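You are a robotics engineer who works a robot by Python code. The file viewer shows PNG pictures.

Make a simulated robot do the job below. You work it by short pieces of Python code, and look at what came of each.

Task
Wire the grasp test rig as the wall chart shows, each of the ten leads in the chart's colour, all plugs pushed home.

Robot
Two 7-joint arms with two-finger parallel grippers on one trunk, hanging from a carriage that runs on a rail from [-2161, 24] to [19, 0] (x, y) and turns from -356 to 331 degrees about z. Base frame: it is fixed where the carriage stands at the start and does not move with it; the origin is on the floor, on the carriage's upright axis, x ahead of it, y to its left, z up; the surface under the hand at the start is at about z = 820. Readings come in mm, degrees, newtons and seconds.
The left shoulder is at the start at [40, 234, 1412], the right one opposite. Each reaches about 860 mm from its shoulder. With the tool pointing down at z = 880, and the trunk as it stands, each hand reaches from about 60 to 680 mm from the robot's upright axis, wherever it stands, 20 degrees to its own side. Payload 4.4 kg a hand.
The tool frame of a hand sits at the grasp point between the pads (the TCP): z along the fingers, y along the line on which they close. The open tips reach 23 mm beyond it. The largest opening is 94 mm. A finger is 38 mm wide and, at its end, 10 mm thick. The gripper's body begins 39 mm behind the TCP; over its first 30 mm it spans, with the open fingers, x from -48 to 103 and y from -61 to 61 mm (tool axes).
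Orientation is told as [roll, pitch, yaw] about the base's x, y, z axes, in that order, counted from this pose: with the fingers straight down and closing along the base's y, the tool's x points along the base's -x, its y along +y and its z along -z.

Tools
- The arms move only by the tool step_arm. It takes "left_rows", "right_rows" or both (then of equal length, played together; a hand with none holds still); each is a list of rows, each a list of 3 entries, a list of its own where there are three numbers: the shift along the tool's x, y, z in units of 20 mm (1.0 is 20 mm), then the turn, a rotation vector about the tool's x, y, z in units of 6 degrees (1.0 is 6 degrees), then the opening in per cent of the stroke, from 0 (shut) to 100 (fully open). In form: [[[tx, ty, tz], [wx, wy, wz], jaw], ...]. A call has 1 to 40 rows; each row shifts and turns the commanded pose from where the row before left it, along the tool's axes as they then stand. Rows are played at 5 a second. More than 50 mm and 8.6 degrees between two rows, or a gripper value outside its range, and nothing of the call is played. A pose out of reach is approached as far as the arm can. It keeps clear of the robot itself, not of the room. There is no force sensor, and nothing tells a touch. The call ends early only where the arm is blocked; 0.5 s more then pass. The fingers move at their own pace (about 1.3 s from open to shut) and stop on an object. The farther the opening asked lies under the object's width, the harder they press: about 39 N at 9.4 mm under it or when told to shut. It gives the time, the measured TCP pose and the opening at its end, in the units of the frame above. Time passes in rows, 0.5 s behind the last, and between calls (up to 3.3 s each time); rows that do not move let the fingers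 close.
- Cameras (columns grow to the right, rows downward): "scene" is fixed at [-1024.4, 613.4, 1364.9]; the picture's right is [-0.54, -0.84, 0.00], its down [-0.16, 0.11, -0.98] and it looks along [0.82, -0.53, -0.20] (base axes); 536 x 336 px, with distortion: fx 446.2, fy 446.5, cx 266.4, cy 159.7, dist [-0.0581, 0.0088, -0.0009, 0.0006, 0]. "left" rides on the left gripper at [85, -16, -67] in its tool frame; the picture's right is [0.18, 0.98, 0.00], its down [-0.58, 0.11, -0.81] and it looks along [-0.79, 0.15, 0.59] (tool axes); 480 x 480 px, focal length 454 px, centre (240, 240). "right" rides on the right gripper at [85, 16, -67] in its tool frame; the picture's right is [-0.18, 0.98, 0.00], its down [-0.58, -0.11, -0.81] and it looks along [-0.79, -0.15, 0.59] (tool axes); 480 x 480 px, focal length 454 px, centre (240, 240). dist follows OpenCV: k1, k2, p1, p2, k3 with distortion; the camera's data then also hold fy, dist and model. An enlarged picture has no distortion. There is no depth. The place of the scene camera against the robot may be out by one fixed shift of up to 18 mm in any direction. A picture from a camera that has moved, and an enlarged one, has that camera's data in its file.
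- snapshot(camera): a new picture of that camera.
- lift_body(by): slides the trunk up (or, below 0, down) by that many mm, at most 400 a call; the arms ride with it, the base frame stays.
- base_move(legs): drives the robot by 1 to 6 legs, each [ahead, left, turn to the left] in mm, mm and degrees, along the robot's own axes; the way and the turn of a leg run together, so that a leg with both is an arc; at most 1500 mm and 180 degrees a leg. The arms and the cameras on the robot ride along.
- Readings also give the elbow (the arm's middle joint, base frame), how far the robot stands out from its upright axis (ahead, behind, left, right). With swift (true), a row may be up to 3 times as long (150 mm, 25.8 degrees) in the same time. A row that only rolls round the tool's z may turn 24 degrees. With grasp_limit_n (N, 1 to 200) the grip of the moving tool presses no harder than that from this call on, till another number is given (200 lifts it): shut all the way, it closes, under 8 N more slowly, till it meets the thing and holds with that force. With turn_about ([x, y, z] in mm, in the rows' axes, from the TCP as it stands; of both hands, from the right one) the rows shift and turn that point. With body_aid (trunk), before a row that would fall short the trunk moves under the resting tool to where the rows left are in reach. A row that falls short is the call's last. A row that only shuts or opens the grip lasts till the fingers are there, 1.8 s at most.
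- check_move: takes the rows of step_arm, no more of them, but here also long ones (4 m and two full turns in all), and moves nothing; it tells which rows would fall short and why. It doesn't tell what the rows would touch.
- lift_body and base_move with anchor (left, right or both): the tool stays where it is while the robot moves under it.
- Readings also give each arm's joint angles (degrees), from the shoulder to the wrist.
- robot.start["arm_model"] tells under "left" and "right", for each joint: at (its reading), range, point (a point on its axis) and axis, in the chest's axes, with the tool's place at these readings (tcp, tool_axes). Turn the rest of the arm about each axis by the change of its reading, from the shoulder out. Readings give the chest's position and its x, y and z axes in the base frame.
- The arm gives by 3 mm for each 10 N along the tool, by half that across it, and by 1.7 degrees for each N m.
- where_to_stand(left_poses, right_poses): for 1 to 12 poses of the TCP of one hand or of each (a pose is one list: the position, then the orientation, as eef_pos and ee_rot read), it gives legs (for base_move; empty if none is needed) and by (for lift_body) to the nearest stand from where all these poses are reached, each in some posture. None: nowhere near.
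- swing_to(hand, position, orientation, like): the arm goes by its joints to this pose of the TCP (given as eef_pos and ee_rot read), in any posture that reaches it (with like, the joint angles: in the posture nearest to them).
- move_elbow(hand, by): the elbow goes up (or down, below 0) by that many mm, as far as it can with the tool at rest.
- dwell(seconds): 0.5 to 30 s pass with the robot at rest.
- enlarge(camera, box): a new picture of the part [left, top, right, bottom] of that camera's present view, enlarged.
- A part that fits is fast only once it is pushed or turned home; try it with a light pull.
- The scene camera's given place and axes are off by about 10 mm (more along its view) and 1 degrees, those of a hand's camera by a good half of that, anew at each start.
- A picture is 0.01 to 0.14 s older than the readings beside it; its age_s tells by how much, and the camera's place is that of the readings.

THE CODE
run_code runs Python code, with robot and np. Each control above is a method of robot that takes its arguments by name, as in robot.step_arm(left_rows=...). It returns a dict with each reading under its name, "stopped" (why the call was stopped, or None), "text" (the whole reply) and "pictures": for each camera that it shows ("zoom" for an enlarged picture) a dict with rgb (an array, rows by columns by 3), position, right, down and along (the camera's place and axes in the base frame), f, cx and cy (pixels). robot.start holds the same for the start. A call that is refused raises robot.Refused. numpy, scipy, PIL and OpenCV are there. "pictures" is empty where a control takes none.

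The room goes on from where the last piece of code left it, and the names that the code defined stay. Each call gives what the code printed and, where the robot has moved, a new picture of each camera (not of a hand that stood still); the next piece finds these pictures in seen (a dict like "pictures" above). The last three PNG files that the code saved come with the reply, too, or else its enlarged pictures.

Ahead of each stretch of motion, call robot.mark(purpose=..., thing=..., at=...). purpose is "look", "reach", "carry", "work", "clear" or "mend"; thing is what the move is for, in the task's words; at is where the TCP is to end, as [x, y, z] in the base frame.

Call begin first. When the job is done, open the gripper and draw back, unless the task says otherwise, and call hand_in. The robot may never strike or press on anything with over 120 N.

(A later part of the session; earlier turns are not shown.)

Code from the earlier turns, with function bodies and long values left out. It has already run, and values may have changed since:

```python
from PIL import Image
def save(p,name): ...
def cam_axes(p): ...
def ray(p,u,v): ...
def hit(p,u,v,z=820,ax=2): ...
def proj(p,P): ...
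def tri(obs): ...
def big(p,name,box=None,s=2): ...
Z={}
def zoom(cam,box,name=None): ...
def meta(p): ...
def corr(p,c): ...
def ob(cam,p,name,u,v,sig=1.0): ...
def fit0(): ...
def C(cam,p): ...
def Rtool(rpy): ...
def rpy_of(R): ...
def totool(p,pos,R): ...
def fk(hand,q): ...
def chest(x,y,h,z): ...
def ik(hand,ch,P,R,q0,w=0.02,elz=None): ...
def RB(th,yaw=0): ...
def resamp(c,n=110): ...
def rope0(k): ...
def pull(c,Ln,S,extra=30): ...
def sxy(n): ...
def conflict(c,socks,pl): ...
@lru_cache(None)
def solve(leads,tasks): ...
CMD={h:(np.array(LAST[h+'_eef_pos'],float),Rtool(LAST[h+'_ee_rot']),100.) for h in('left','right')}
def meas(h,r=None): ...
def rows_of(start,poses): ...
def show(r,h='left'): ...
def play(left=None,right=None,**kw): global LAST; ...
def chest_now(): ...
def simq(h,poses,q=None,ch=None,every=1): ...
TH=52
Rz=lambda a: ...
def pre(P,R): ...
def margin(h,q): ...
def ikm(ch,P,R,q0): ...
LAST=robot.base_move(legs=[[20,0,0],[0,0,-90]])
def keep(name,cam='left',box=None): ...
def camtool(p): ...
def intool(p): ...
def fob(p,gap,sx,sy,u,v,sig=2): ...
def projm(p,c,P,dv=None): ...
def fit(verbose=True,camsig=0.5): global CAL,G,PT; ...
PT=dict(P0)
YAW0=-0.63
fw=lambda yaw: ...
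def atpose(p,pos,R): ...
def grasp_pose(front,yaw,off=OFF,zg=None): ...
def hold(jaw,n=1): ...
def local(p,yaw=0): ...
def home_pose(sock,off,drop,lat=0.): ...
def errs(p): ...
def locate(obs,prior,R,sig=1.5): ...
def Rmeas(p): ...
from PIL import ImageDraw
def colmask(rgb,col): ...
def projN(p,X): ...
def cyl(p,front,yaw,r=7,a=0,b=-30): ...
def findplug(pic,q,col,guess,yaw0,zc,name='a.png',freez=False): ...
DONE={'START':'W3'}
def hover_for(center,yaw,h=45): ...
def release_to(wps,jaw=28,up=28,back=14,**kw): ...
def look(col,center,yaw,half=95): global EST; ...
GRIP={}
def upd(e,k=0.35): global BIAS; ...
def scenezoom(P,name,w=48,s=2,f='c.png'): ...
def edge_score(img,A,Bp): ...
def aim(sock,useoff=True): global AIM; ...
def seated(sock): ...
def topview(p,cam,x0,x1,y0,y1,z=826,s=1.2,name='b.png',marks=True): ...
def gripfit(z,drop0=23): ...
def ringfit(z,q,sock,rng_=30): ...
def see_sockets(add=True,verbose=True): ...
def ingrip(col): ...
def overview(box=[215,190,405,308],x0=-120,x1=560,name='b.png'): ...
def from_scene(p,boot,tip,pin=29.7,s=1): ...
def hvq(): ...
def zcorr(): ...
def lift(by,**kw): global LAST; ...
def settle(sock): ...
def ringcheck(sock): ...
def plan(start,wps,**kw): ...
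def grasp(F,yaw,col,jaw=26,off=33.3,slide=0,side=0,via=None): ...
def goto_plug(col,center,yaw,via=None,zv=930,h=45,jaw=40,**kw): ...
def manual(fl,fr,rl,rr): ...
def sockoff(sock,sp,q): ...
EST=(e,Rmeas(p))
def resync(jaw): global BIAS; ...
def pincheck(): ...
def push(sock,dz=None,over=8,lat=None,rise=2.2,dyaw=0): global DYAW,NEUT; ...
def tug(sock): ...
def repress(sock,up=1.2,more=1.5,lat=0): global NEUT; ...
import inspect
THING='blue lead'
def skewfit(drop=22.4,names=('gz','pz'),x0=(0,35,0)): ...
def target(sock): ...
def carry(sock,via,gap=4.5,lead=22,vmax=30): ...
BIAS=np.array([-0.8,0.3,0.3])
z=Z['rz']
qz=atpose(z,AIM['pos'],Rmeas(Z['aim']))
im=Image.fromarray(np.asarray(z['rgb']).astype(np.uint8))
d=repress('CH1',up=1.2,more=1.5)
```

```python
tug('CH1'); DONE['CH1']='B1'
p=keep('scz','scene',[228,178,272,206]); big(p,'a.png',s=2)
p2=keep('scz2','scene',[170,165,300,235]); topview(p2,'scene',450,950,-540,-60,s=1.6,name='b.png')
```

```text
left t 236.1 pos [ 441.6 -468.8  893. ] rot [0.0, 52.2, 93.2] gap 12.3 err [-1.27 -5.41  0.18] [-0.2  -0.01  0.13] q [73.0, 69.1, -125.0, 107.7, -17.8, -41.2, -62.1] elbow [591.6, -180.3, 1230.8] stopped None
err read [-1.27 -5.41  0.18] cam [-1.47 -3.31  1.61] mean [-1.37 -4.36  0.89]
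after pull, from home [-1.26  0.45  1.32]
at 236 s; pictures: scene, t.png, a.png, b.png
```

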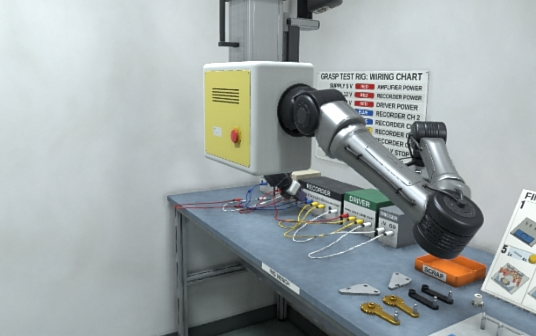

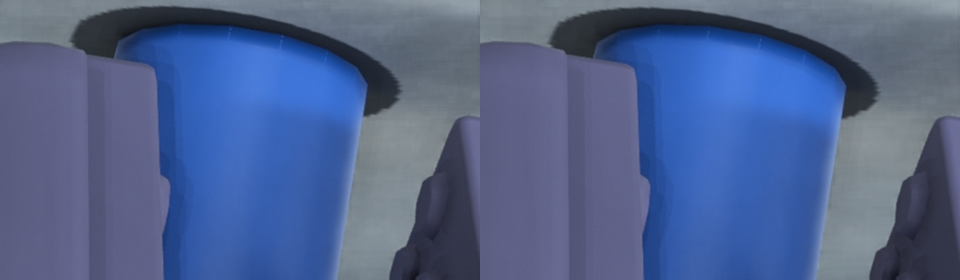

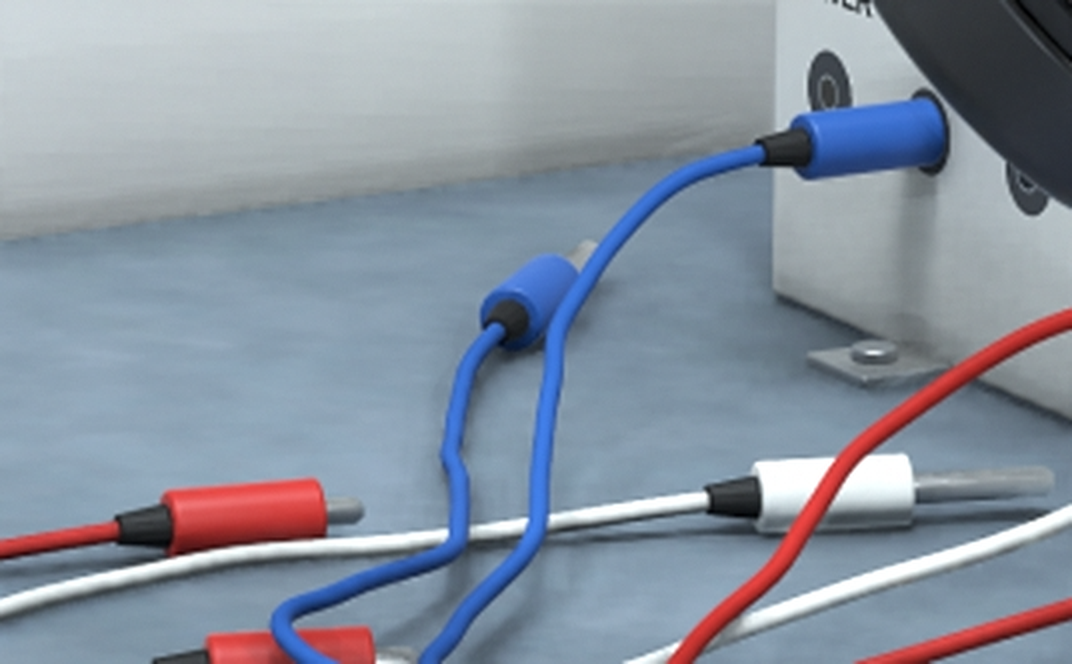

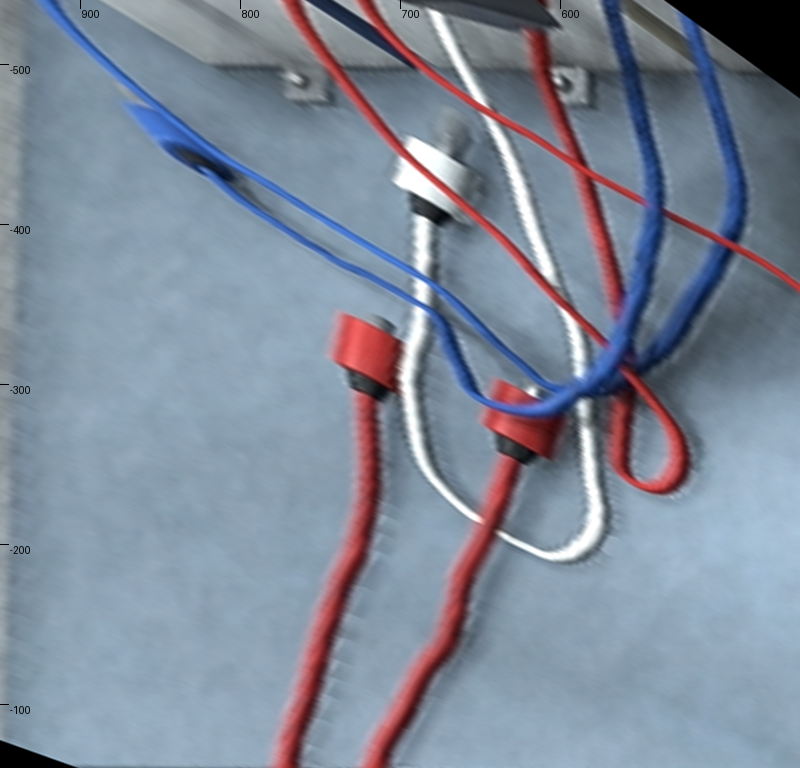

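```python
c,yw=from_scene(Z['scz'],(499,326),(592,247),s=2)
q=C('scene',Z['scz'])
for uv in[(511,318),(553,281),(499,326),(592,247)]: print(hit(q,uv[0]/2,uv[1]/2,827.3))
im=Image.fromarray(np.asarray(Z['scz']['rgb']).astype(np.uint8)).resize((1072,Z['scz']['rgb'].shape[0]*2),Image.LANCZOS); d=ImageDraw.Draw(im)
Fq=np.r_[c[:2],827.3]+15*fw(yw)
for hl in(cyl(q,Fq,yw),cyl(q,Fq,yw,3.0,29,0)): d.line([tuple(2*a) for a in np.vstack([hl[:,0],hl[:1,0]])],fill=(0,255,0))
im.crop((350,150,750,450)).resize((1000,750),Image.LANCZOS).save('a.png')
for hy in (30,38,45):
    gp,gR=grasp_pose(Fq,hy,33.3); qq,e,pts=ik('left',chest_now(),gp,gR,np.array(LAST['left_joint angles'])); print(hy,gp,qq.round(0),round(e,1),pts[3].round(0))
```

```text
centre [ 837.17 -451.21  827.3 ] yaw 44.2 len 70.6
[ 824.31 -438.75  827.3 ]
[ 847.29 -461.91  827.3 ]
[ 819.73 -433.3   827.3 ]
[ 868.95 -483.87  827.3 ]
30 [ 830.98 -433.12  849.3 ] [  61.   61. -146.   36.  -81.  -22.   50.] 0.1 [ 568. -199. 1177.]
38 [ 827.13 -435.72  849.3 ] [ 35.  67. -78.  42. -25.  -4. -44.] 0.1 [ 582. -143. 1155.]
45 [ 824.08 -438.41  849.3 ] [  52.   66. -110.   45.  -13.  -12.  -35.] 0.0 [ 581. -171. 1177.]
at 236 s; pictures: a.png
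```

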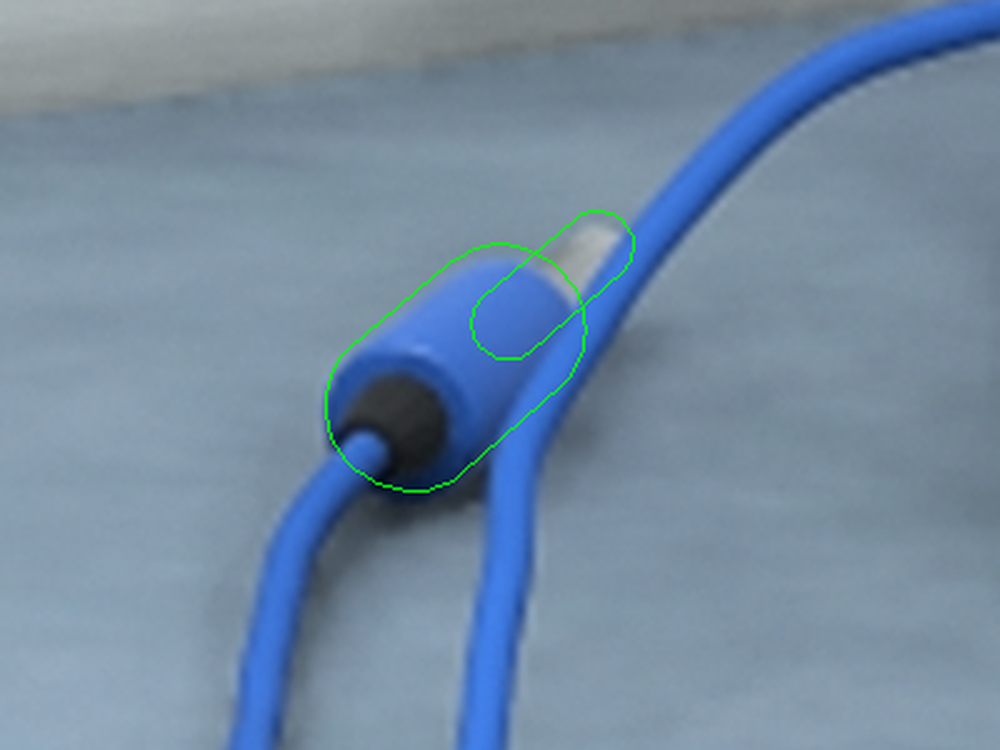

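```python
c=np.array([836.,-450.,827.3]); hy=42
hv,hR=hover_for(c,hy,47); hv=hv-BIAS
via=[(np.array([560,-425,945.]),RB(TH,12),34,40,40),(np.array([765,-420,940.]),RB(TH,35),34,40,30)]
ps=release_to(via+[(hv,hR,34,28)],acc=10,jaw=26)
r=robot.check_move(left_rows=rows_of(CMD['left'],ps+[(hv-[0,0,47],hR,34)])); print(len(ps),r['text'])
if 'every row' in r['text']:
    robot.mark(purpose='reach',thing=THING,at=hv.tolist())
    play(left=ps); F,yw=look('B',c,44)
```

```text
17 every row is in reach
left t 240.3 pos [ 820.8 -439.7  895.1] rot [0.6, 51.9, 132.3] gap 31.3 err [-2.15 -4.78 -0.9 ] [-0.17  0.34 -0.17] q [60.5, 73.0, -113.7, 55.4, -7.8, -12.8, -44.7] elbow [599.4, -150.8, 1219.0] stopped None
err read [-2.15 -4.78 -0.9 ] cam [-2.7  -3.31  0.57] mean [-2.43 -4.05 -0.16]
plug front [ 846.25 -460.15  827.3 ] yaw 44.1 grow -0.18 inl 0.95
at 240 s; pictures: scene, left, a.png
```

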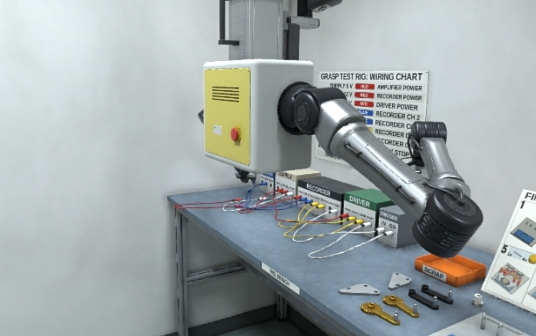

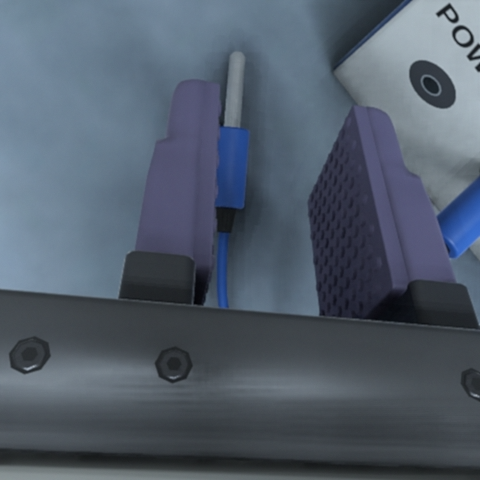

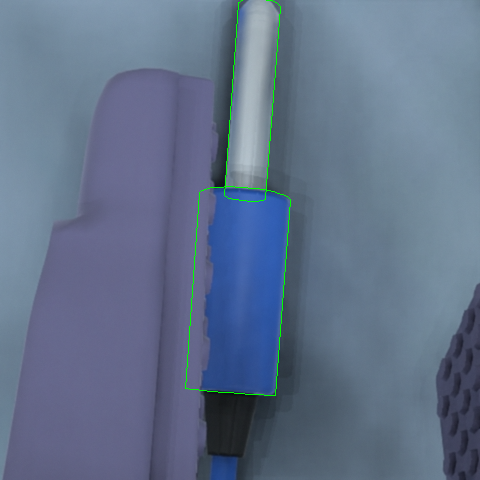

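```python
BIAS=0.55*EST[0]+0.45*BIAS
ok=grasp(F,43.5,'B',jaw=26,off=33.0); GRIP.update(lat=0,hy=0); print(ok,BIAS)
```

```text
left t 242.5 pos [ 823.7 -435.8  849.1] rot [0.3, 52.0, 133.8] gap 12.2 err [-1.79 -2.37 -0.23] [-0.13  0.13  0.06] q [47.7, 66.4, -102.8, 44.2, -17.7, -10.7, -34.4] elbow [582.3, -164.3, 1174.5] stopped None
err read [-1.79 -2.37 -0.23] cam [-1.52 -2.43  1.67] mean [-1.65 -2.4   0.72]
{'off': 32.32, 'drop': 22.95, 'col': 'B', 'pin': 29.7, 'gap': 12.2, 'side': 20.6, 'lat': -1.86, 'hy': 4.4}
True [-1.95 -2.78 -0.03]
at 243 s; pictures: scene, left, b.png
```

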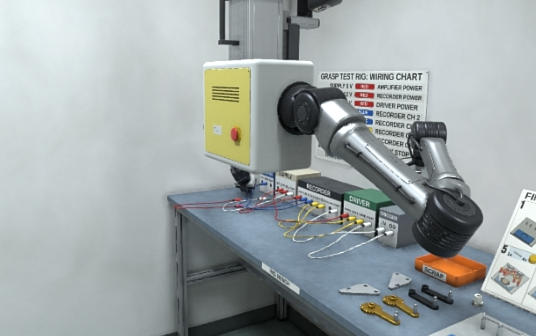

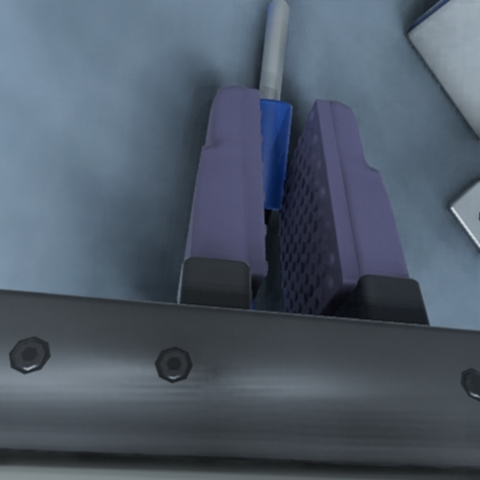

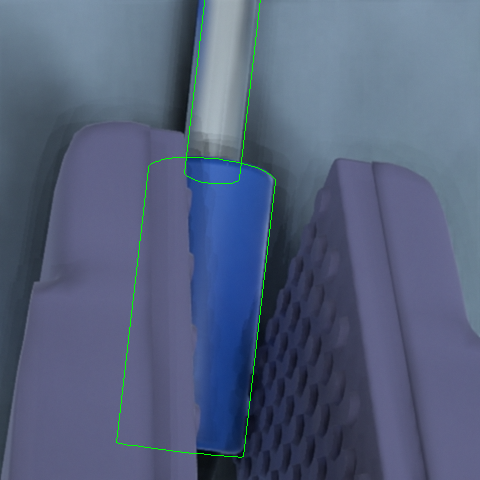

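```python
BIAS=np.array([-1.0,-1.5,0.6])
via=[(np.array([816,-426,912.]),RB(TH,39),0,22,25),(np.array([758,-402,930.]),RB(TH,10),0,30,25)]
T=target('SLIP')-34.2*fw(YAW0)-BIAS; R=RB(TH,YAW0)
ps=plan(CMD['left'],via+[(T-22*fw(YAW0),R,0,30,18),(T,R,0,12)],acc=9,vmax=30)
r=robot.check_move(left_rows=rows_of(CMD['left'],ps+[(T+46*fw(YAW0),R,0)])); print(len(ps),r['text'])
simq('left',ps+[(T+46*fw(YAW0),R,0)],every=2)
if 'every row' in r['text']:
    carry('SLIP',via)
    p=keep('scz','scene',[170,165,300,235]); big(p,'b.png',s=2)
```

```text
13 every row is in reach
0 [ 825. -433.  853.] [  48.   67. -103.   46.  -18.  -11.  -35.] 0.0 [ 585. -160. 1180.]
2 [ 820. -429.  885.] [  55.   73. -108.   55.  -14.  -13.  -41.] 0.0 [ 602. -142. 1214.]
4 [ 805. -421.  914.] [  56.   80. -105.   65.  -21.  -11.  -43.] 0.1 [ 614. -112. 1240.]
6 [ 777. -410.  924.] [ 45.  84. -92.  70. -83.  -8.   8.] 0.7 [ 621.  -84. 1251.]
8 [ 748. -409.  914.] [  54.   84. -105.   69. -127.  -17.   45.] 0.1 [ 620.  -89. 1252.]
10 [ 735. -425.  893.] [  54.   79. -109.   63. -134.  -23.   50.] 0.0 [ 613. -114. 1233.]
12 [ 734. -440.  892.] [  56.   77. -110.   61. -137.  -22.   53.] 0.0 [ 609. -125. 1228.]
13 [ 734. -486.  892.] [  61.   70. -114.   52. -141.  -24.   61.] 0.0 [ 594. -164. 1214.]
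left t 245.9 pos [ 731.3 -442.3  891.6] rot [0.1, 51.8, 89.4] gap 12.2 err [-3.06 -2.14 -0.74] [ 0.2   0.06 -0.05] q [44.9, 77.4, -93.9, 60.7, -147.5, -20.5, 59.3] elbow [609.2, -115.8, 1220.8] stopped None
err read [-3.06 -2.14 -0.74] cam [-2.45 -0.38  0.94] mean [-2.76 -1.26  0.1 ]
aim lat -1.76 togo 34.42 dz(read) -0.50 dz(scene) -0.40 tilt 0.0 ring offset [-0.25  0.  ] 71
at 246 s; pictures: scene, left, c.png, b.png
```

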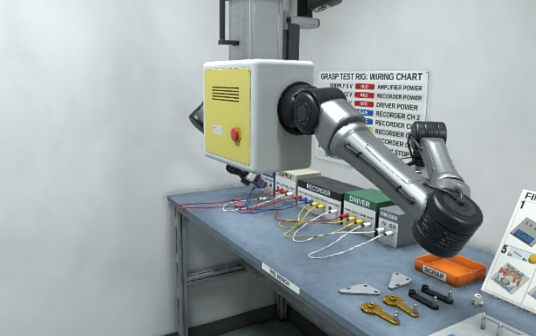

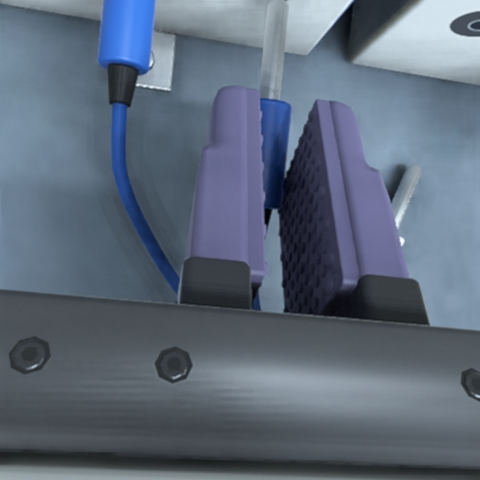

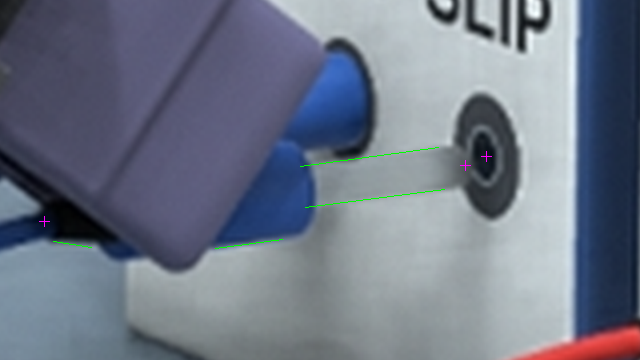

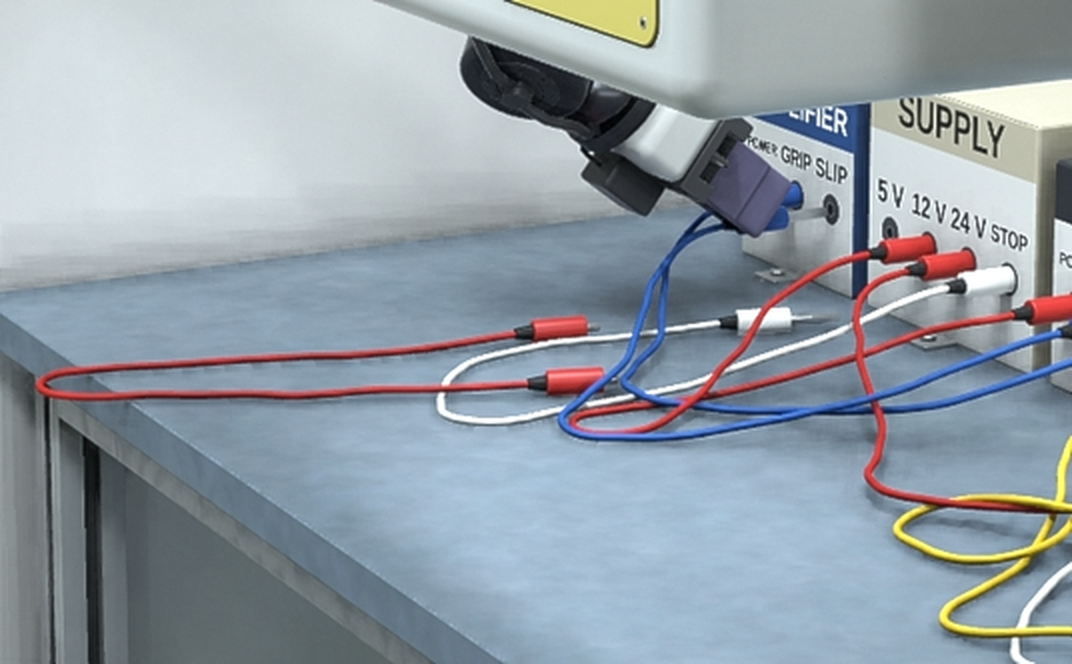

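```python
l=ringcheck('V5'); a1=np.asarray(Image.open('a.png'))
z=keep('rz','left',[75,0,185,110]); qz=atpose(z,AIM['pos'],Rmeas(Z['aim'])); im=Image.fromarray(np.asarray(z['rgb']).astype(np.uint8)); d=ImageDraw.Draw(im)
for hl in (cyl(qz,PT['GRIP'],YAW0),): d.line([tuple(a) for a in np.vstack([hl[:,0],hl[:1,0]])],fill=(0,255,0))
Image.fromarray(np.hstack([np.asarray(im),a1])).save('b.png')
keep('gz','left',[190,40,370,220]); keep('pz','left',[235,0,345,110]); X=skewfit(22.9,x0=(0,32.3,0)); print(zcorr())
```

```text
ring seen at [-0.86  0.07  0.  ] score 33 scale 1.02 -> lat -0.89 togo 34.35
drop 22.9 front x 0.31 off 32.52 yaw 1.21 score 223
-0.6865612897170299
at 246 s; pictures: b.png, a.png
```

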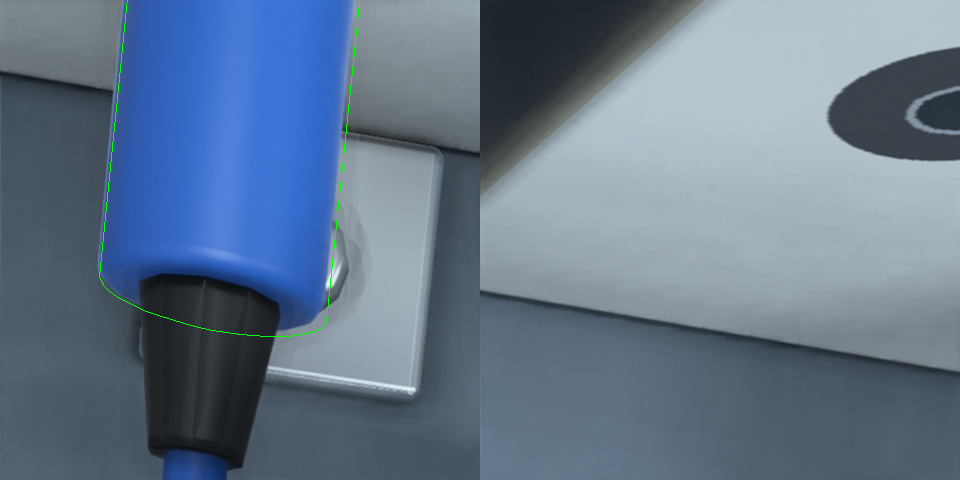

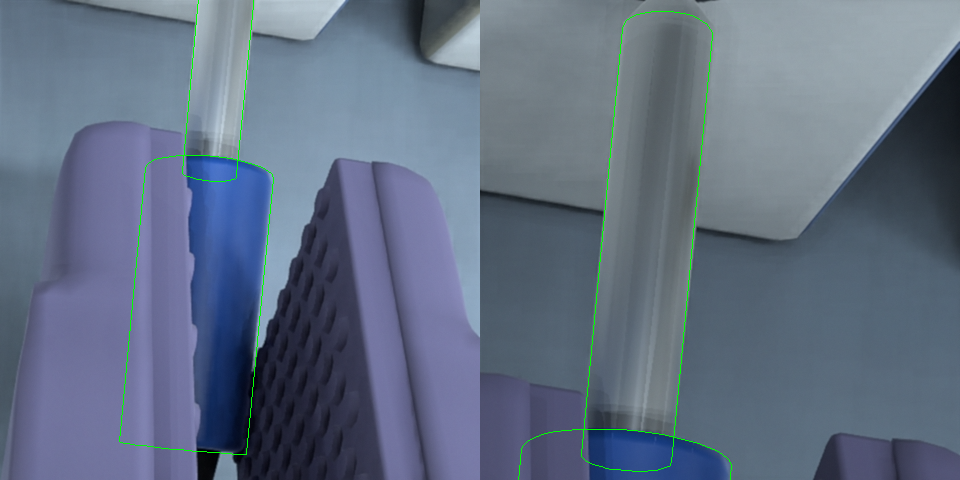

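```python
d=push('SLIP',dz=-0.8,lat=-1.0,rise=2.6)
```

```text
left t 248.1 pos [ 733.  -476.3  892.3] rot [0.0, 51.7, 89.0] gap 12.2 err [-1.9   6.29 -3.64] [ 1.4  -0.02 -0.37] q [54.9, 72.4, -104.1, 53.5, -151.3, -22.1, 66.4] elbow [597.3, -146.4, 1211.8] stopped None
err read [-1.9   6.29 -3.64] cam [-1.82  7.87 -1.47] mean [-1.86  7.08 -2.56]
from home [0.05 0.35 0.44] give 8.3
at 248 s; pictures: scene, left, a.png, c.png
```

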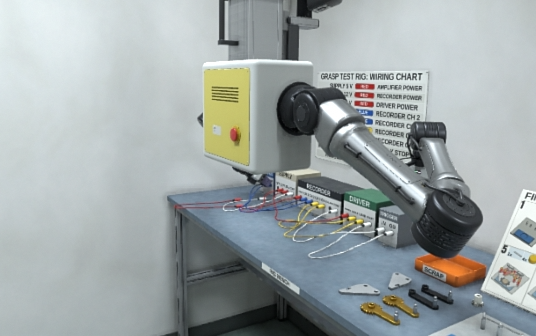

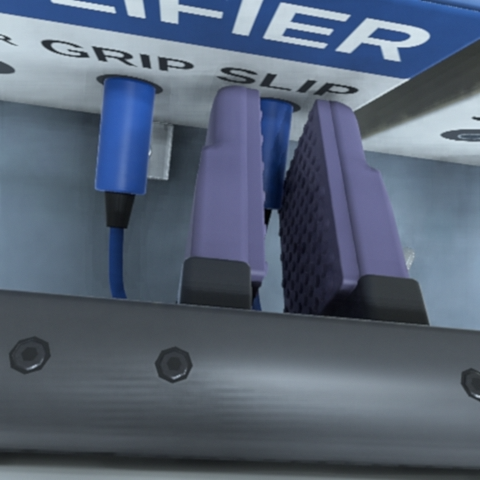

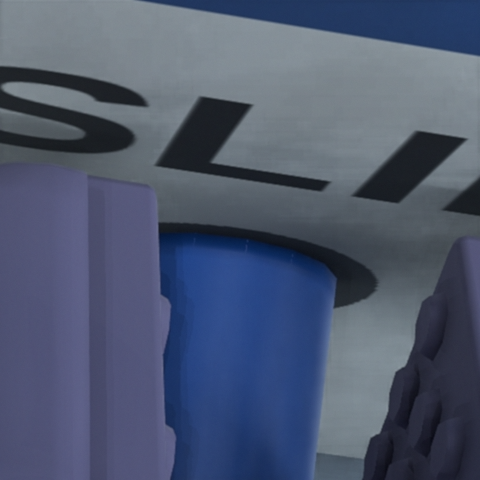

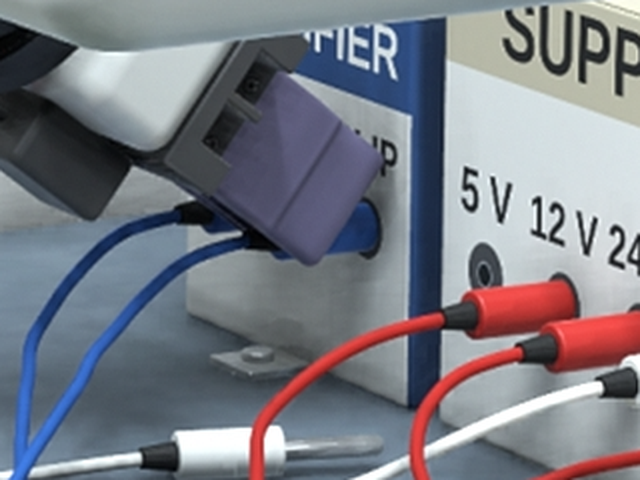

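```python
tug('SLIP'); DONE['SLIP']='B1'
p=keep('scz','scene',[222,190,278,225]); big(p,'a.png',s=2)
p2=keep('scz2','scene',[170,165,300,235]); topview(p2,'scene',450,950,-540,-60,s=1.6,name='b.png')
```

```text
left t 248.9 pos [ 732.9 -476.1  892.5] rot [0.3, 52.1, 89.4] gap 12.2 err [-2.12 -4.51 -1.24] [-0.1   0.19 -0.21] q [53.8, 72.9, -103.2, 54.2, -150.0, -22.0, 65.0] elbow [599.1, -147.7, 1211.0] stopped None
err read [-2.12 -4.51 -1.24] cam [-2.67 -3.59 -0.54] mean [-2.39 -4.05 -0.89]
after pull, from home [-0.36  0.22 -0.09]
at 249 s; pictures: scene, t.png, a.png, b.png
```

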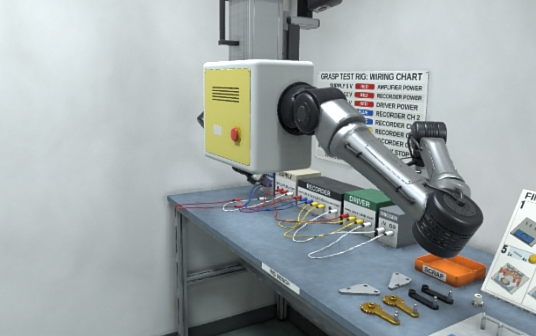

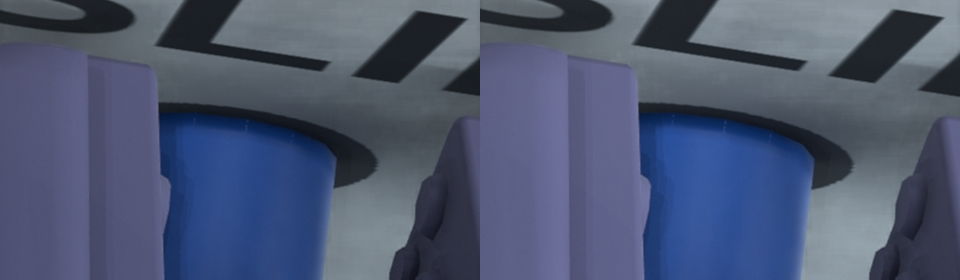

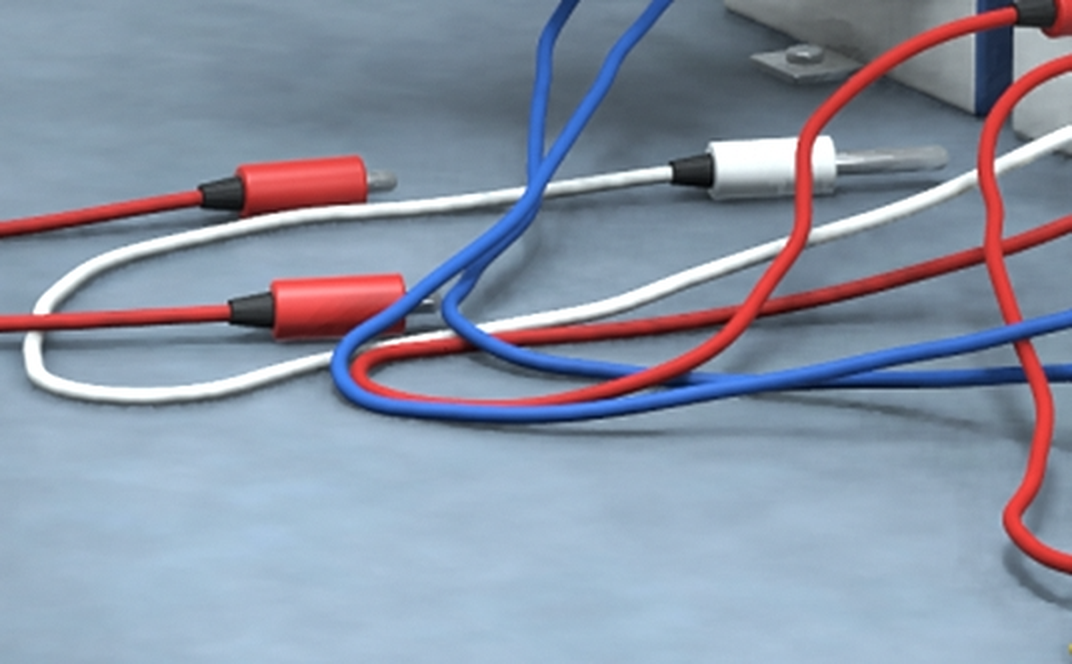

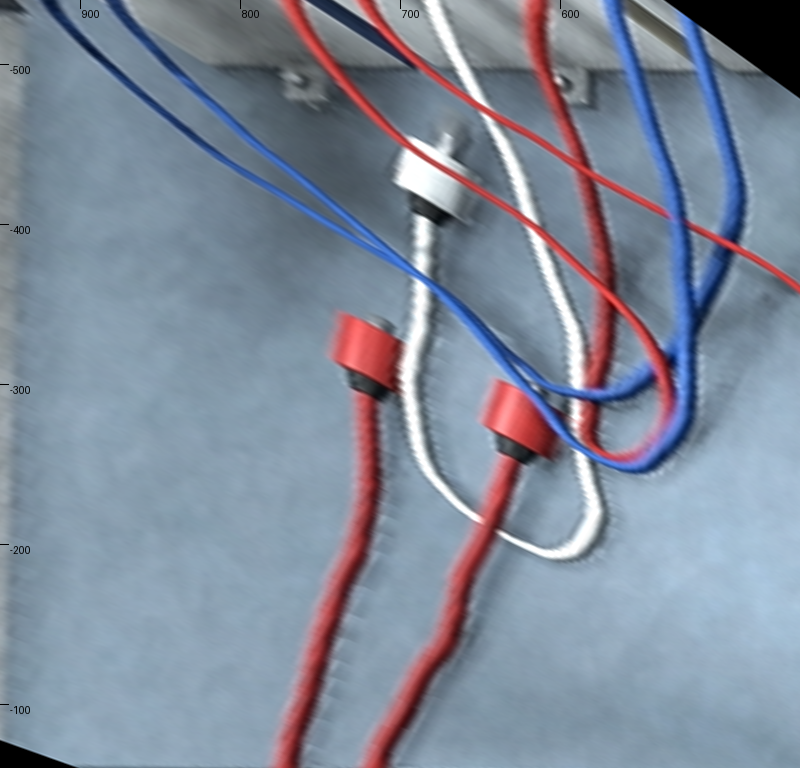

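```python
THING='red lead'
c,yw=from_scene(Z['scz'],(230,314),(442,303),s=2)
c2,yw2=from_scene(Z['scz'],(200,198),(397,181),s=2)
c3,yw3=from_scene(Z['scz'],(671,175),(947,158),s=2)
BIAS=np.array([-1.3,-0.3,0.5])
via=[(np.array([690,-360,940.]),RB(TH,-6),34,32,40)]
hv,hR=hover_for(c,yw,45)
ps=release_to(via+[(hv-BIAS,hR,34,28)],acc=10,jaw=26)
r=robot.check_move(left_rows=rows_of(CMD['left'],ps+[(hv-[0,0,45],hR,34)])); print(len(ps),r['text']); simq('left',ps,every=2)
if 'every row' in r['text']:
    robot.mark(purpose='reach',thing=THING,at=hv.tolist())
    play(left=ps); F,yw=look('R',c,yw)
```

```text
centre [ 618.02 -275.31  827.3 ] yaw -19.4 len 49.3
centre [ 712.79 -315.85  827.3 ] yaw -11.7 len 49.6
centre [ 672.23 -424.49  827.3 ] yaw -16.8 len 69.9
14 every row is in reach
0 [ 735. -472.  894.] [  53.   73. -103.   55. -150.  -22.   64.] 0.0 [ 600. -142. 1212.]
2 [ 735. -464.  909.] [  55.   76. -103.   59. -151.  -20.   65.] 0.0 [ 607. -129. 1226.]
4 [ 720. -426.  928.] [  54.   84. -102.   71. -148.  -18.   58.] 0.0 [ 619.  -88. 1254.]
6 [ 695. -373.  935.] [  52.   92. -103.   83. -136.  -19.   43.] 0.1 [ 625.  -47. 1282.]
8 [ 670. -328.  926.] [  52.   95. -108.   89. -130.  -23.   32.] 0.0 [ 625.  -28. 1294.]
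10 [ 645. -286.  907.] [  50.   96. -113.   92. -127.  -29.   23.] 0.0 [ 625.  -21. 1296.]
12 [ 628. -259.  895.] [  49.   96. -117.   93. -125.  -33.   17.] 0.0 [ 625.  -19. 1296.]
13 [ 626. -255.  894.] [  48.   96. -117.   93. -125.  -34.   17.] 0.0 [ 625.  -19. 1296.]
left t 252.6 pos [ 626.2 -258.6  894.3] rot [0.1, 52.1, 70.6] gap 31.5 err [ 0.02 -3.11  0.5 ] [-0.07  0.09 -0.11] q [50.1, 96.3, -118.1, 93.7, -125.6, -32.9, 16.8] elbow [625.3, -18.1, 1295.7] stopped None
err read [ 0.02 -3.11  0.5 ] cam [-1.08 -1.88  0.96] mean [-0.53 -2.5   0.73]
plug front [ 613.38 -290.91  827.3 ] yaw -19.1 grow -0.15 inl 1.00
at 253 s; pictures: scene, left, a.png
```

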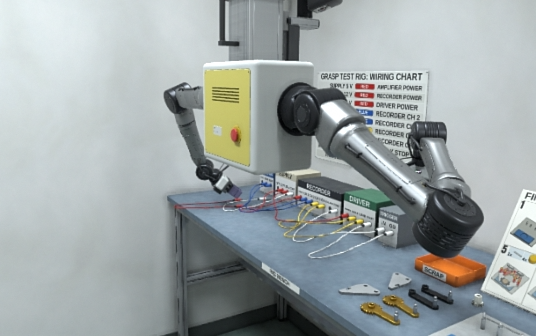

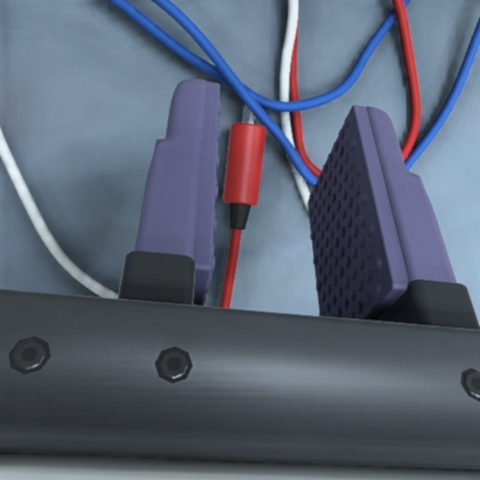

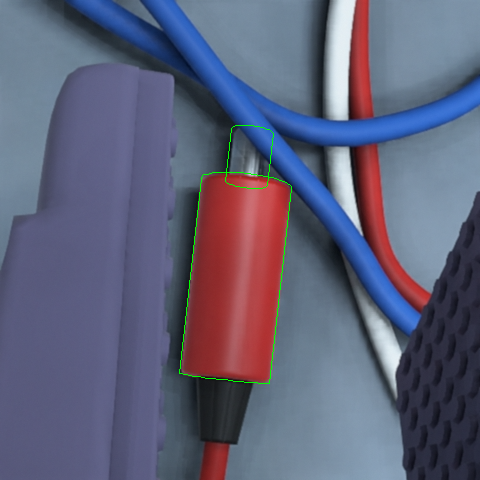

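```python
BIAS=np.array([-0.8,-1.0,0.6])
f=fw(yw)
ok=grasp(F,yw,'R',jaw=24,off=33.6,via=[(-14*f+[0,0,20],24,16,8),(-4*f+[0,0,5.5],24,10,3)]); GRIP.update(lat=0,hy=0); print(ok,BIAS)
```

```text
left t 254.9 pos [ 624.6 -261.8  848.2] rot [0.0, 52.1, 70.6] gap 12.6 err [-0.48 -4.16 -0.46] [-0.09  0.03 -0.29] q [47.2, 88.5, -121.6, 86.9, -117.1, -38.4, 11.3] elbow [625.5, -51.4, 1261.4] stopped None
err read [-0.48 -4.16 -0.46] cam [-1.1  -2.9   0.29] mean [-0.79 -3.53 -0.08]
{'off': 31.44, 'drop': 21.9, 'col': 'R', 'pin': 8.5, 'gap': 12.6, 'side': 19.4, 'lat': 0, 'hy': 0}
True [-0.71 -1.52  0.64]
at 255 s; pictures: scene, left, b.png
```

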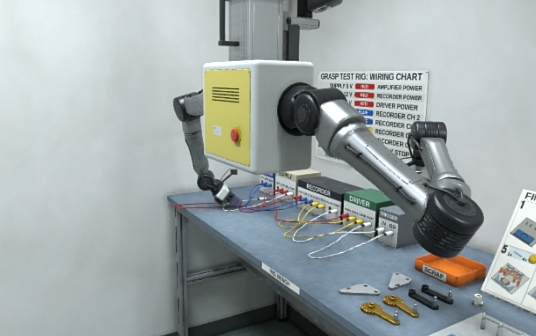

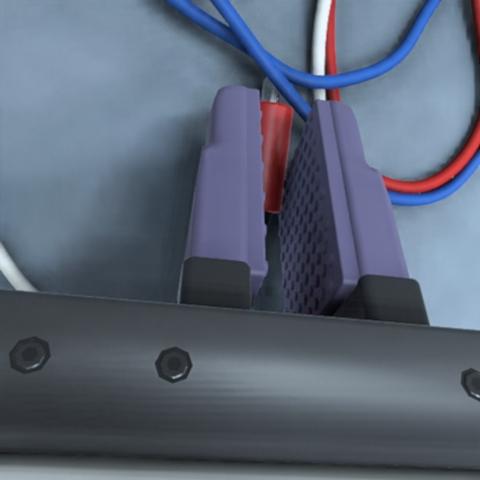

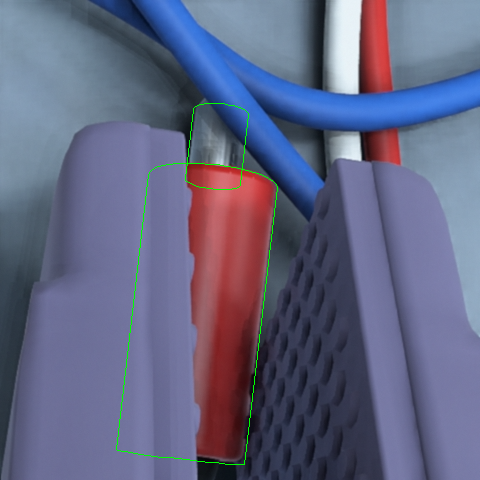

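```python
DROP=65; p0,R0,_=CMD['left']; f=fw(yw); R=RB(TH,YAW0)
T=target('APOW')-(8.5+7)*fw(YAW0)-np.array([-1.2,-2.2,1.6])
wps=[(p0-12*f+[0,0,9],R0,0,12,8),(np.array([640,-255,955.]),RB(TH,-16),0,26,50),(np.array([785,-380,985.]),RB(TH,-4),0,32,60),(T+[0,0,DROP],R,0,26)]
ps=plan(CMD['left'],wps,acc=9,vmax=32)
r=robot.check_move(left_rows=rows_of(CMD['left'],ps+[(T+[0,0,DROP]+27*fw(YAW0),R,0)])); print(len(ps),r['text']); simq('left',ps+[(T+[0,0,DROP]+27*fw(YAW0),R,0)],every=2)
if 'every row' in r['text']:
    robot.mark(purpose='carry',thing=THING+' to APOW (amplifier power)',at=T.tolist())
    play(left=ps)
    p=keep('scz','scene',[170,150,300,235]); big(p,'b.png',s=2)
    if not LAST['stopped']:
        lift(-DROP)
        p=keep('aim'); e=errs(p); pos=CMD['left'][0]+e; d=pos-target('APOW'); f=fw(YAW0); s=np.cross([0,0,1],f)
        AIM=dict(e=e,lat=float(d@s),togo=float(-d@f),dz=float(d[2]),pos=pos,dzs=float(d[2])); print(AIM)
        l=ringcheck('APOW')
```

```text
17 left hand would fall short: row 14, 15, 16, 17, 18 (row 14: joint 1 at its end (1 is at the shoulder); short by 27.0 mm and 1.0 degrees; another posture of the arm reaches the last pose; with body_aid the robot looks for a place from which the rows are in reach)
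0 [ 626. -254.  851.] [  47.   89. -122.   87. -117.  -39.   11.] 0.0 [ 624.  -48. 1263.]
2 [ 631. -248.  876.] [  48.   94. -120.   91. -121.  -36.   14.] 0.0 [ 625.  -28. 1284.]
4 [ 638. -254.  924.] [  48.  101. -113.   97. -129.  -31.   22.] 0.0 [ 623.    4. 1317.]
6 [ 668. -279.  960.] [  44.  103. -103.   95. -137.  -27.   34.] 0.0 [ 621.    8. 1332.]
8 [ 714. -319.  970.] [  41.  100.  -95.   85. -145.  -27.   49.] 0.0 [ 624.  -14. 1319.]
10 [ 761. -360.  980.] [  39.   95.  -87.   73. -158.  -28.   66.] 0.0 [ 626.  -39. 1297.]
12 [ 793. -404.  975.] [  77.   86. -123.   60. -163.  -31.   75.] 1.1 [ 622.  -82. 1269.]
14 [ 809. -445.  961.] [  71.   76. -123.   45. -156.  -35.   77.] 0.0 [ 608. -138. 1244.]
16 [ 814. -460.  955.] [  68.   72. -123.   38. -154.  -38.   78.] 0.0 [ 599. -160. 1229.]
17 [ 814. -487.  955.] [  66.   66. -123.   29. -154.  -41.   82.] 0.1 [ 583. -189. 1210.]
at 255 s; pictures: scene
```

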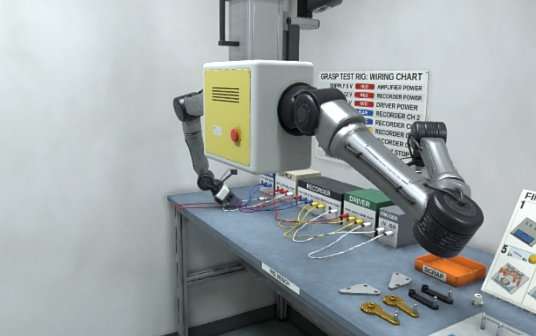

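```python
def chk(ps,tag=''):
    r=robot.check_move(left_rows=rows_of(CMD['left'],ps)); print(tag,len(ps),r['text'][:170].replace('\n',' ')); return 'every row' in r['text']
f=fw(yw)
for DROP in (40,55,70,100):
  for (zv,yv,ym) in [(950,-380,-4),(950,-420,-10),(985,-380,10),(985,-400,25),(930,-400,-4)]:
    wps=[(p0-12*f+[0,0,9],R0,0,12,8),(np.array([640,-255,min(955.,zv)]),RB(TH,-16),0,26,50),(np.array([770,yv,zv]),RB(TH,ym),0,32,60),(T+[0,0,DROP],R,0,26)]
    ps=plan(CMD['left'],wps,acc=9,vmax=32)
    chk(ps+[(T+[0,0,DROP]+k*fw(YAW0),R,0) for k in(9,18,27)],str((DROP,zv,yv,ym)))
```

```text
(40, 950, -380, -4) 20 every row is in reach
(40, 950, -420, -10) 19 every row is in reach
(40, 985, -380, 10) 20 every row is in reach
(40, 985, -400, 25) 21 every row is in reach
(40, 930, -400, -4) 19 every row is in reach
(55, 950, -380, -4) 20 every row is in reach
(55, 950, -420, -10) 19 every row is in reach
(55, 985, -380, 10) 20 every row is in reach
(55, 985, -400, 25) 21 every row is in reach
(55, 930, -400, -4) 19 every row is in reach
(70, 950, -380, -4) 20 every row is in reach
(70, 950, -420, -10) 19 every row is in reach
(70, 985, -380, 10) 20 every row is in reach
(70, 985, -400, 25) 21 every row is in reach
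(70, 930, -400, -4) 19 every row is in reach
(100, 950, -380, -4) 20 every row is in reach
(100, 950, -420, -10) 20 every row is in reach
(100, 985, -380, 10) 20 left hand would fall short: row 15, 16, 17, 18, 19, 20 (row 15: joint 1 at its end (1 is at the shoulder); short by 17.0 mm and 2.0 degrees; another posture of the arm re
(100, 985, -400, 25) 21 every row is in reach
(100, 930, -400, -4) 19 every row is in reach
at 255 s; pictures: scene
```

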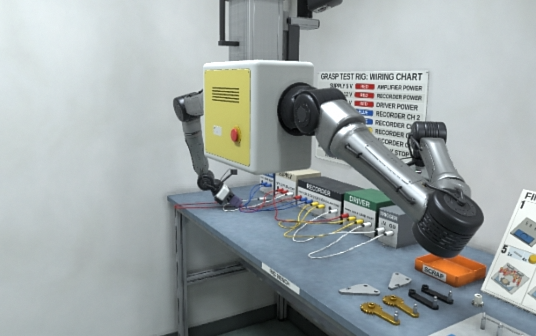

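```python
DROP=55; f=fw(yw)
def mk(zv,yv,ym):
    wps=[(p0-12*f+[0,0,9],R0,0,12,8),(np.array([640,-258,950.]),RB(TH,-16),0,26,50),(np.array([770,yv,zv]),RB(TH,ym),0,32,60),(T+[0,0,DROP],R,0,26)]
    return plan(CMD['left'],wps,acc=9,vmax=32)
tail=[(T+[0,0,DROP]+k*fw(YAW0),R,0) for k in(9,18,27)]
oks=[chk(mk(*a)+tail,str(a)) for a in [(945,-405,-8),(955,-395,-8),(940,-415,-10),(950,-405,-4)]]
if all(oks):
    ps=mk(945,-405,-8)
    robot.mark(purpose='carry',thing=THING+' to amplifier POWER',at=T.tolist())
    play(left=ps)
    p=keep('scz','scene',[170,150,300,235]); big(p,'b.png',s=2)
    if not LAST['stopped'] and np.linalg.norm(meas('left')[0]-CMD['left'][0])<6:
        lift(-DROP)
        p=keep('aim'); e=errs(p); pos=CMD['left'][0]+e; d=pos-target('APOW'); f=fw(YAW0); s=np.cross([0,0,1],f)
        AIM=dict(e=e,lat=float(d@s),togo=float(-d@f),dz=float(d[2]),pos=pos,dzs=float(d[2])); print(AIM)
        l=ringcheck('APOW')
```

```text
(945, -405, -8) 19 every row is in reach
(955, -395, -8) 19 every row is in reach
(940, -415, -10) 19 every row is in reach
(950, -405, -4) 19 every row is in reach
left t 258.6 pos [ 812.3 -459.8  945.5] rot [0.2, 52.4, 89.4] gap 12.6 err [-2.03  0.18  0.21] [-44.89  32.93  65.56] q [61.1, 72.0, -111.9, 37.3, -159.6, -37.3, 79.5] elbow [596.1, -156.4, 1215.3] stopped None
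left t 259.8 pos [ 813.2 -461.8  892.7] rot [0.1, 52.4, 89.3] gap 12.6 err [-1.13 -1.82  2.41] [-44.92  32.89  65.52] q [61.9, 71.7, -114.0, 36.9, -157.7, -37.7, 78.7] elbow [594.8, -157.0, 1161.4] stopped None
[16.2, -1.0, 1241.5] [-379.0, 391.0] moved [  0.9  -2.  -52.8]
err read [-1.13 -1.82  2.41] cam [-2.86 -0.22  2.21] mean [-2.   -1.02  2.31]
{'e': array([-2.  , -1.02,  2.31]), 'lat': -0.8085872112918325, 'togo': 16.66833549430123, 'dz': 0.7083962380165758, 'pos': array([ 812.34, -461.  ,  892.6 ]), 'dzs': 0.7083962380165758}
ring seen at [ 0.58 -2.42  0.  ] score 5 scale 0.98 -> lat -1.39 togo 19.08
at 260 s; pictures: scene, right, left, b.png, a.png
```

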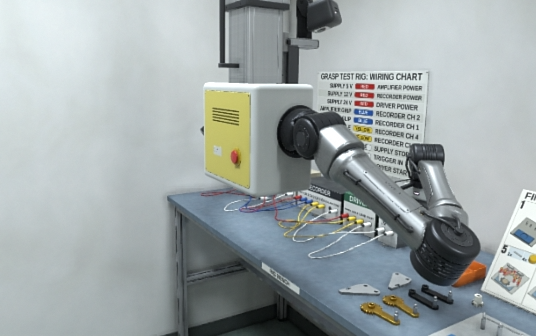

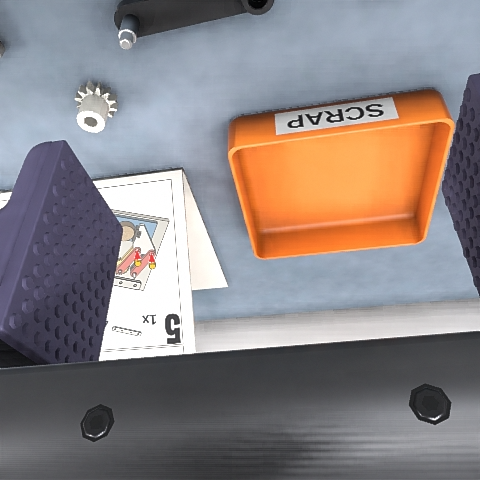

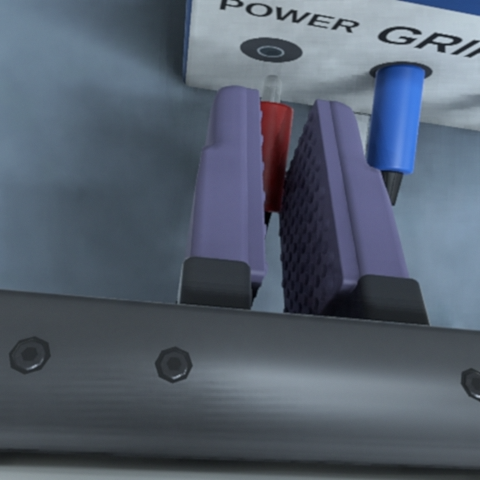

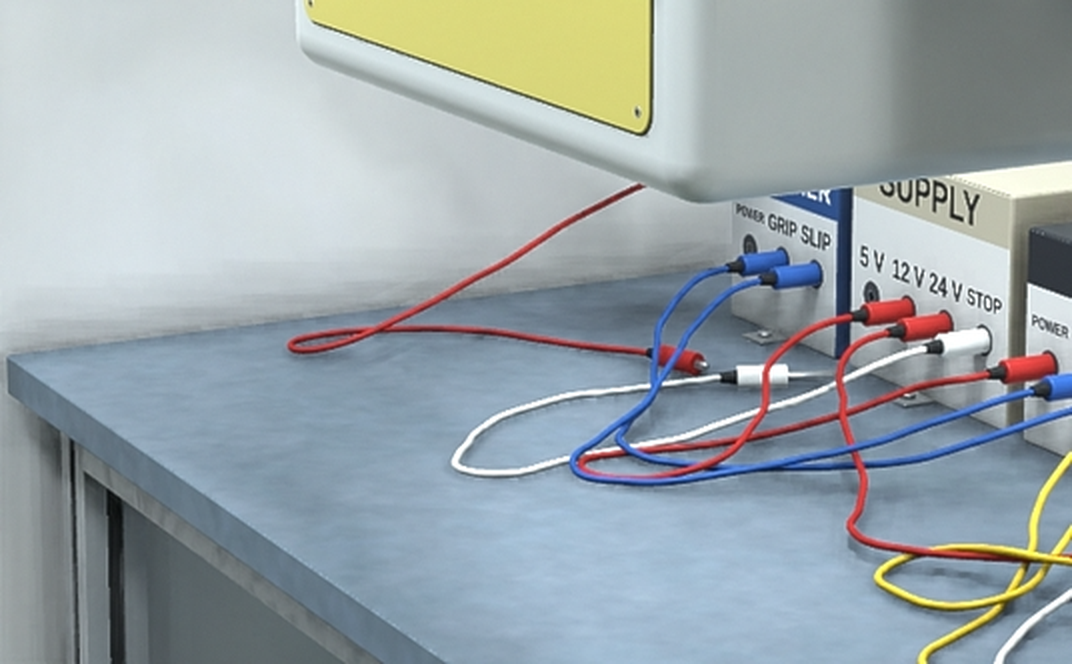

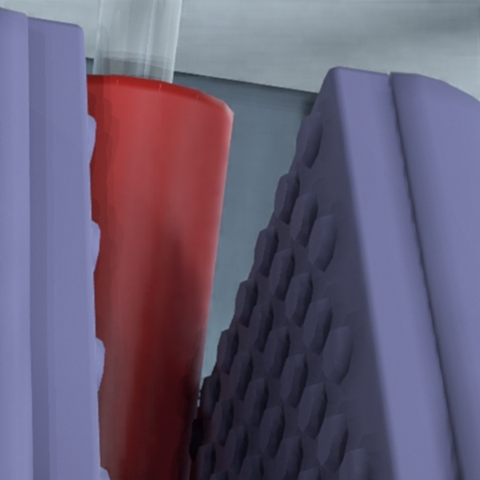

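```python
import types
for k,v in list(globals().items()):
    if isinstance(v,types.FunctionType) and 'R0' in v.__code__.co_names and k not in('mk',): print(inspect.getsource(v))
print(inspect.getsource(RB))
# which other short globals do helpers depend on?
used=set()
def names(co):
    s=set(co.co_names)
    for c_ in co.co_consts:
        if isinstance(c_,types.CodeType): s|=names(c_)
    return s
for k in ['tug','release_to','lift','look','grasp','carry','aim','push','seated','target','ingrip','ringcheck','ringfit','zcorr','hover_for','plan','_plan','play','show','meas','keep','errs','camtool','Rmeas','atpose','local','hit','proj','projN','corr','C','fk','ik','simq','rows_of','rpy_of','RB','fw','findplug','sockoff','gripfit','colmask','topview','from_scene','cyl']:
    used|=names(globals()[k].__code__)
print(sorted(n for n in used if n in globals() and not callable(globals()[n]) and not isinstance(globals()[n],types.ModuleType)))
```

```text
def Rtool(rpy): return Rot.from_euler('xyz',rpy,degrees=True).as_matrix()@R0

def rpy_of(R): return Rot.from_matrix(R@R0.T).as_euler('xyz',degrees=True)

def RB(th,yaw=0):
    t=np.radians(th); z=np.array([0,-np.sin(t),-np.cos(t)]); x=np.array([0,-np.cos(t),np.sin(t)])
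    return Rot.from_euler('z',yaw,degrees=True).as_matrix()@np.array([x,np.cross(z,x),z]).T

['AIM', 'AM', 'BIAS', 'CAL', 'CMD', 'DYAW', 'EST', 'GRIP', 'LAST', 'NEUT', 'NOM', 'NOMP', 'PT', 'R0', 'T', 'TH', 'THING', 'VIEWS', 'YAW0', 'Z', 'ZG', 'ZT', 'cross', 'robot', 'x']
at 260 s; pictures: none, as the robot has not moved
```

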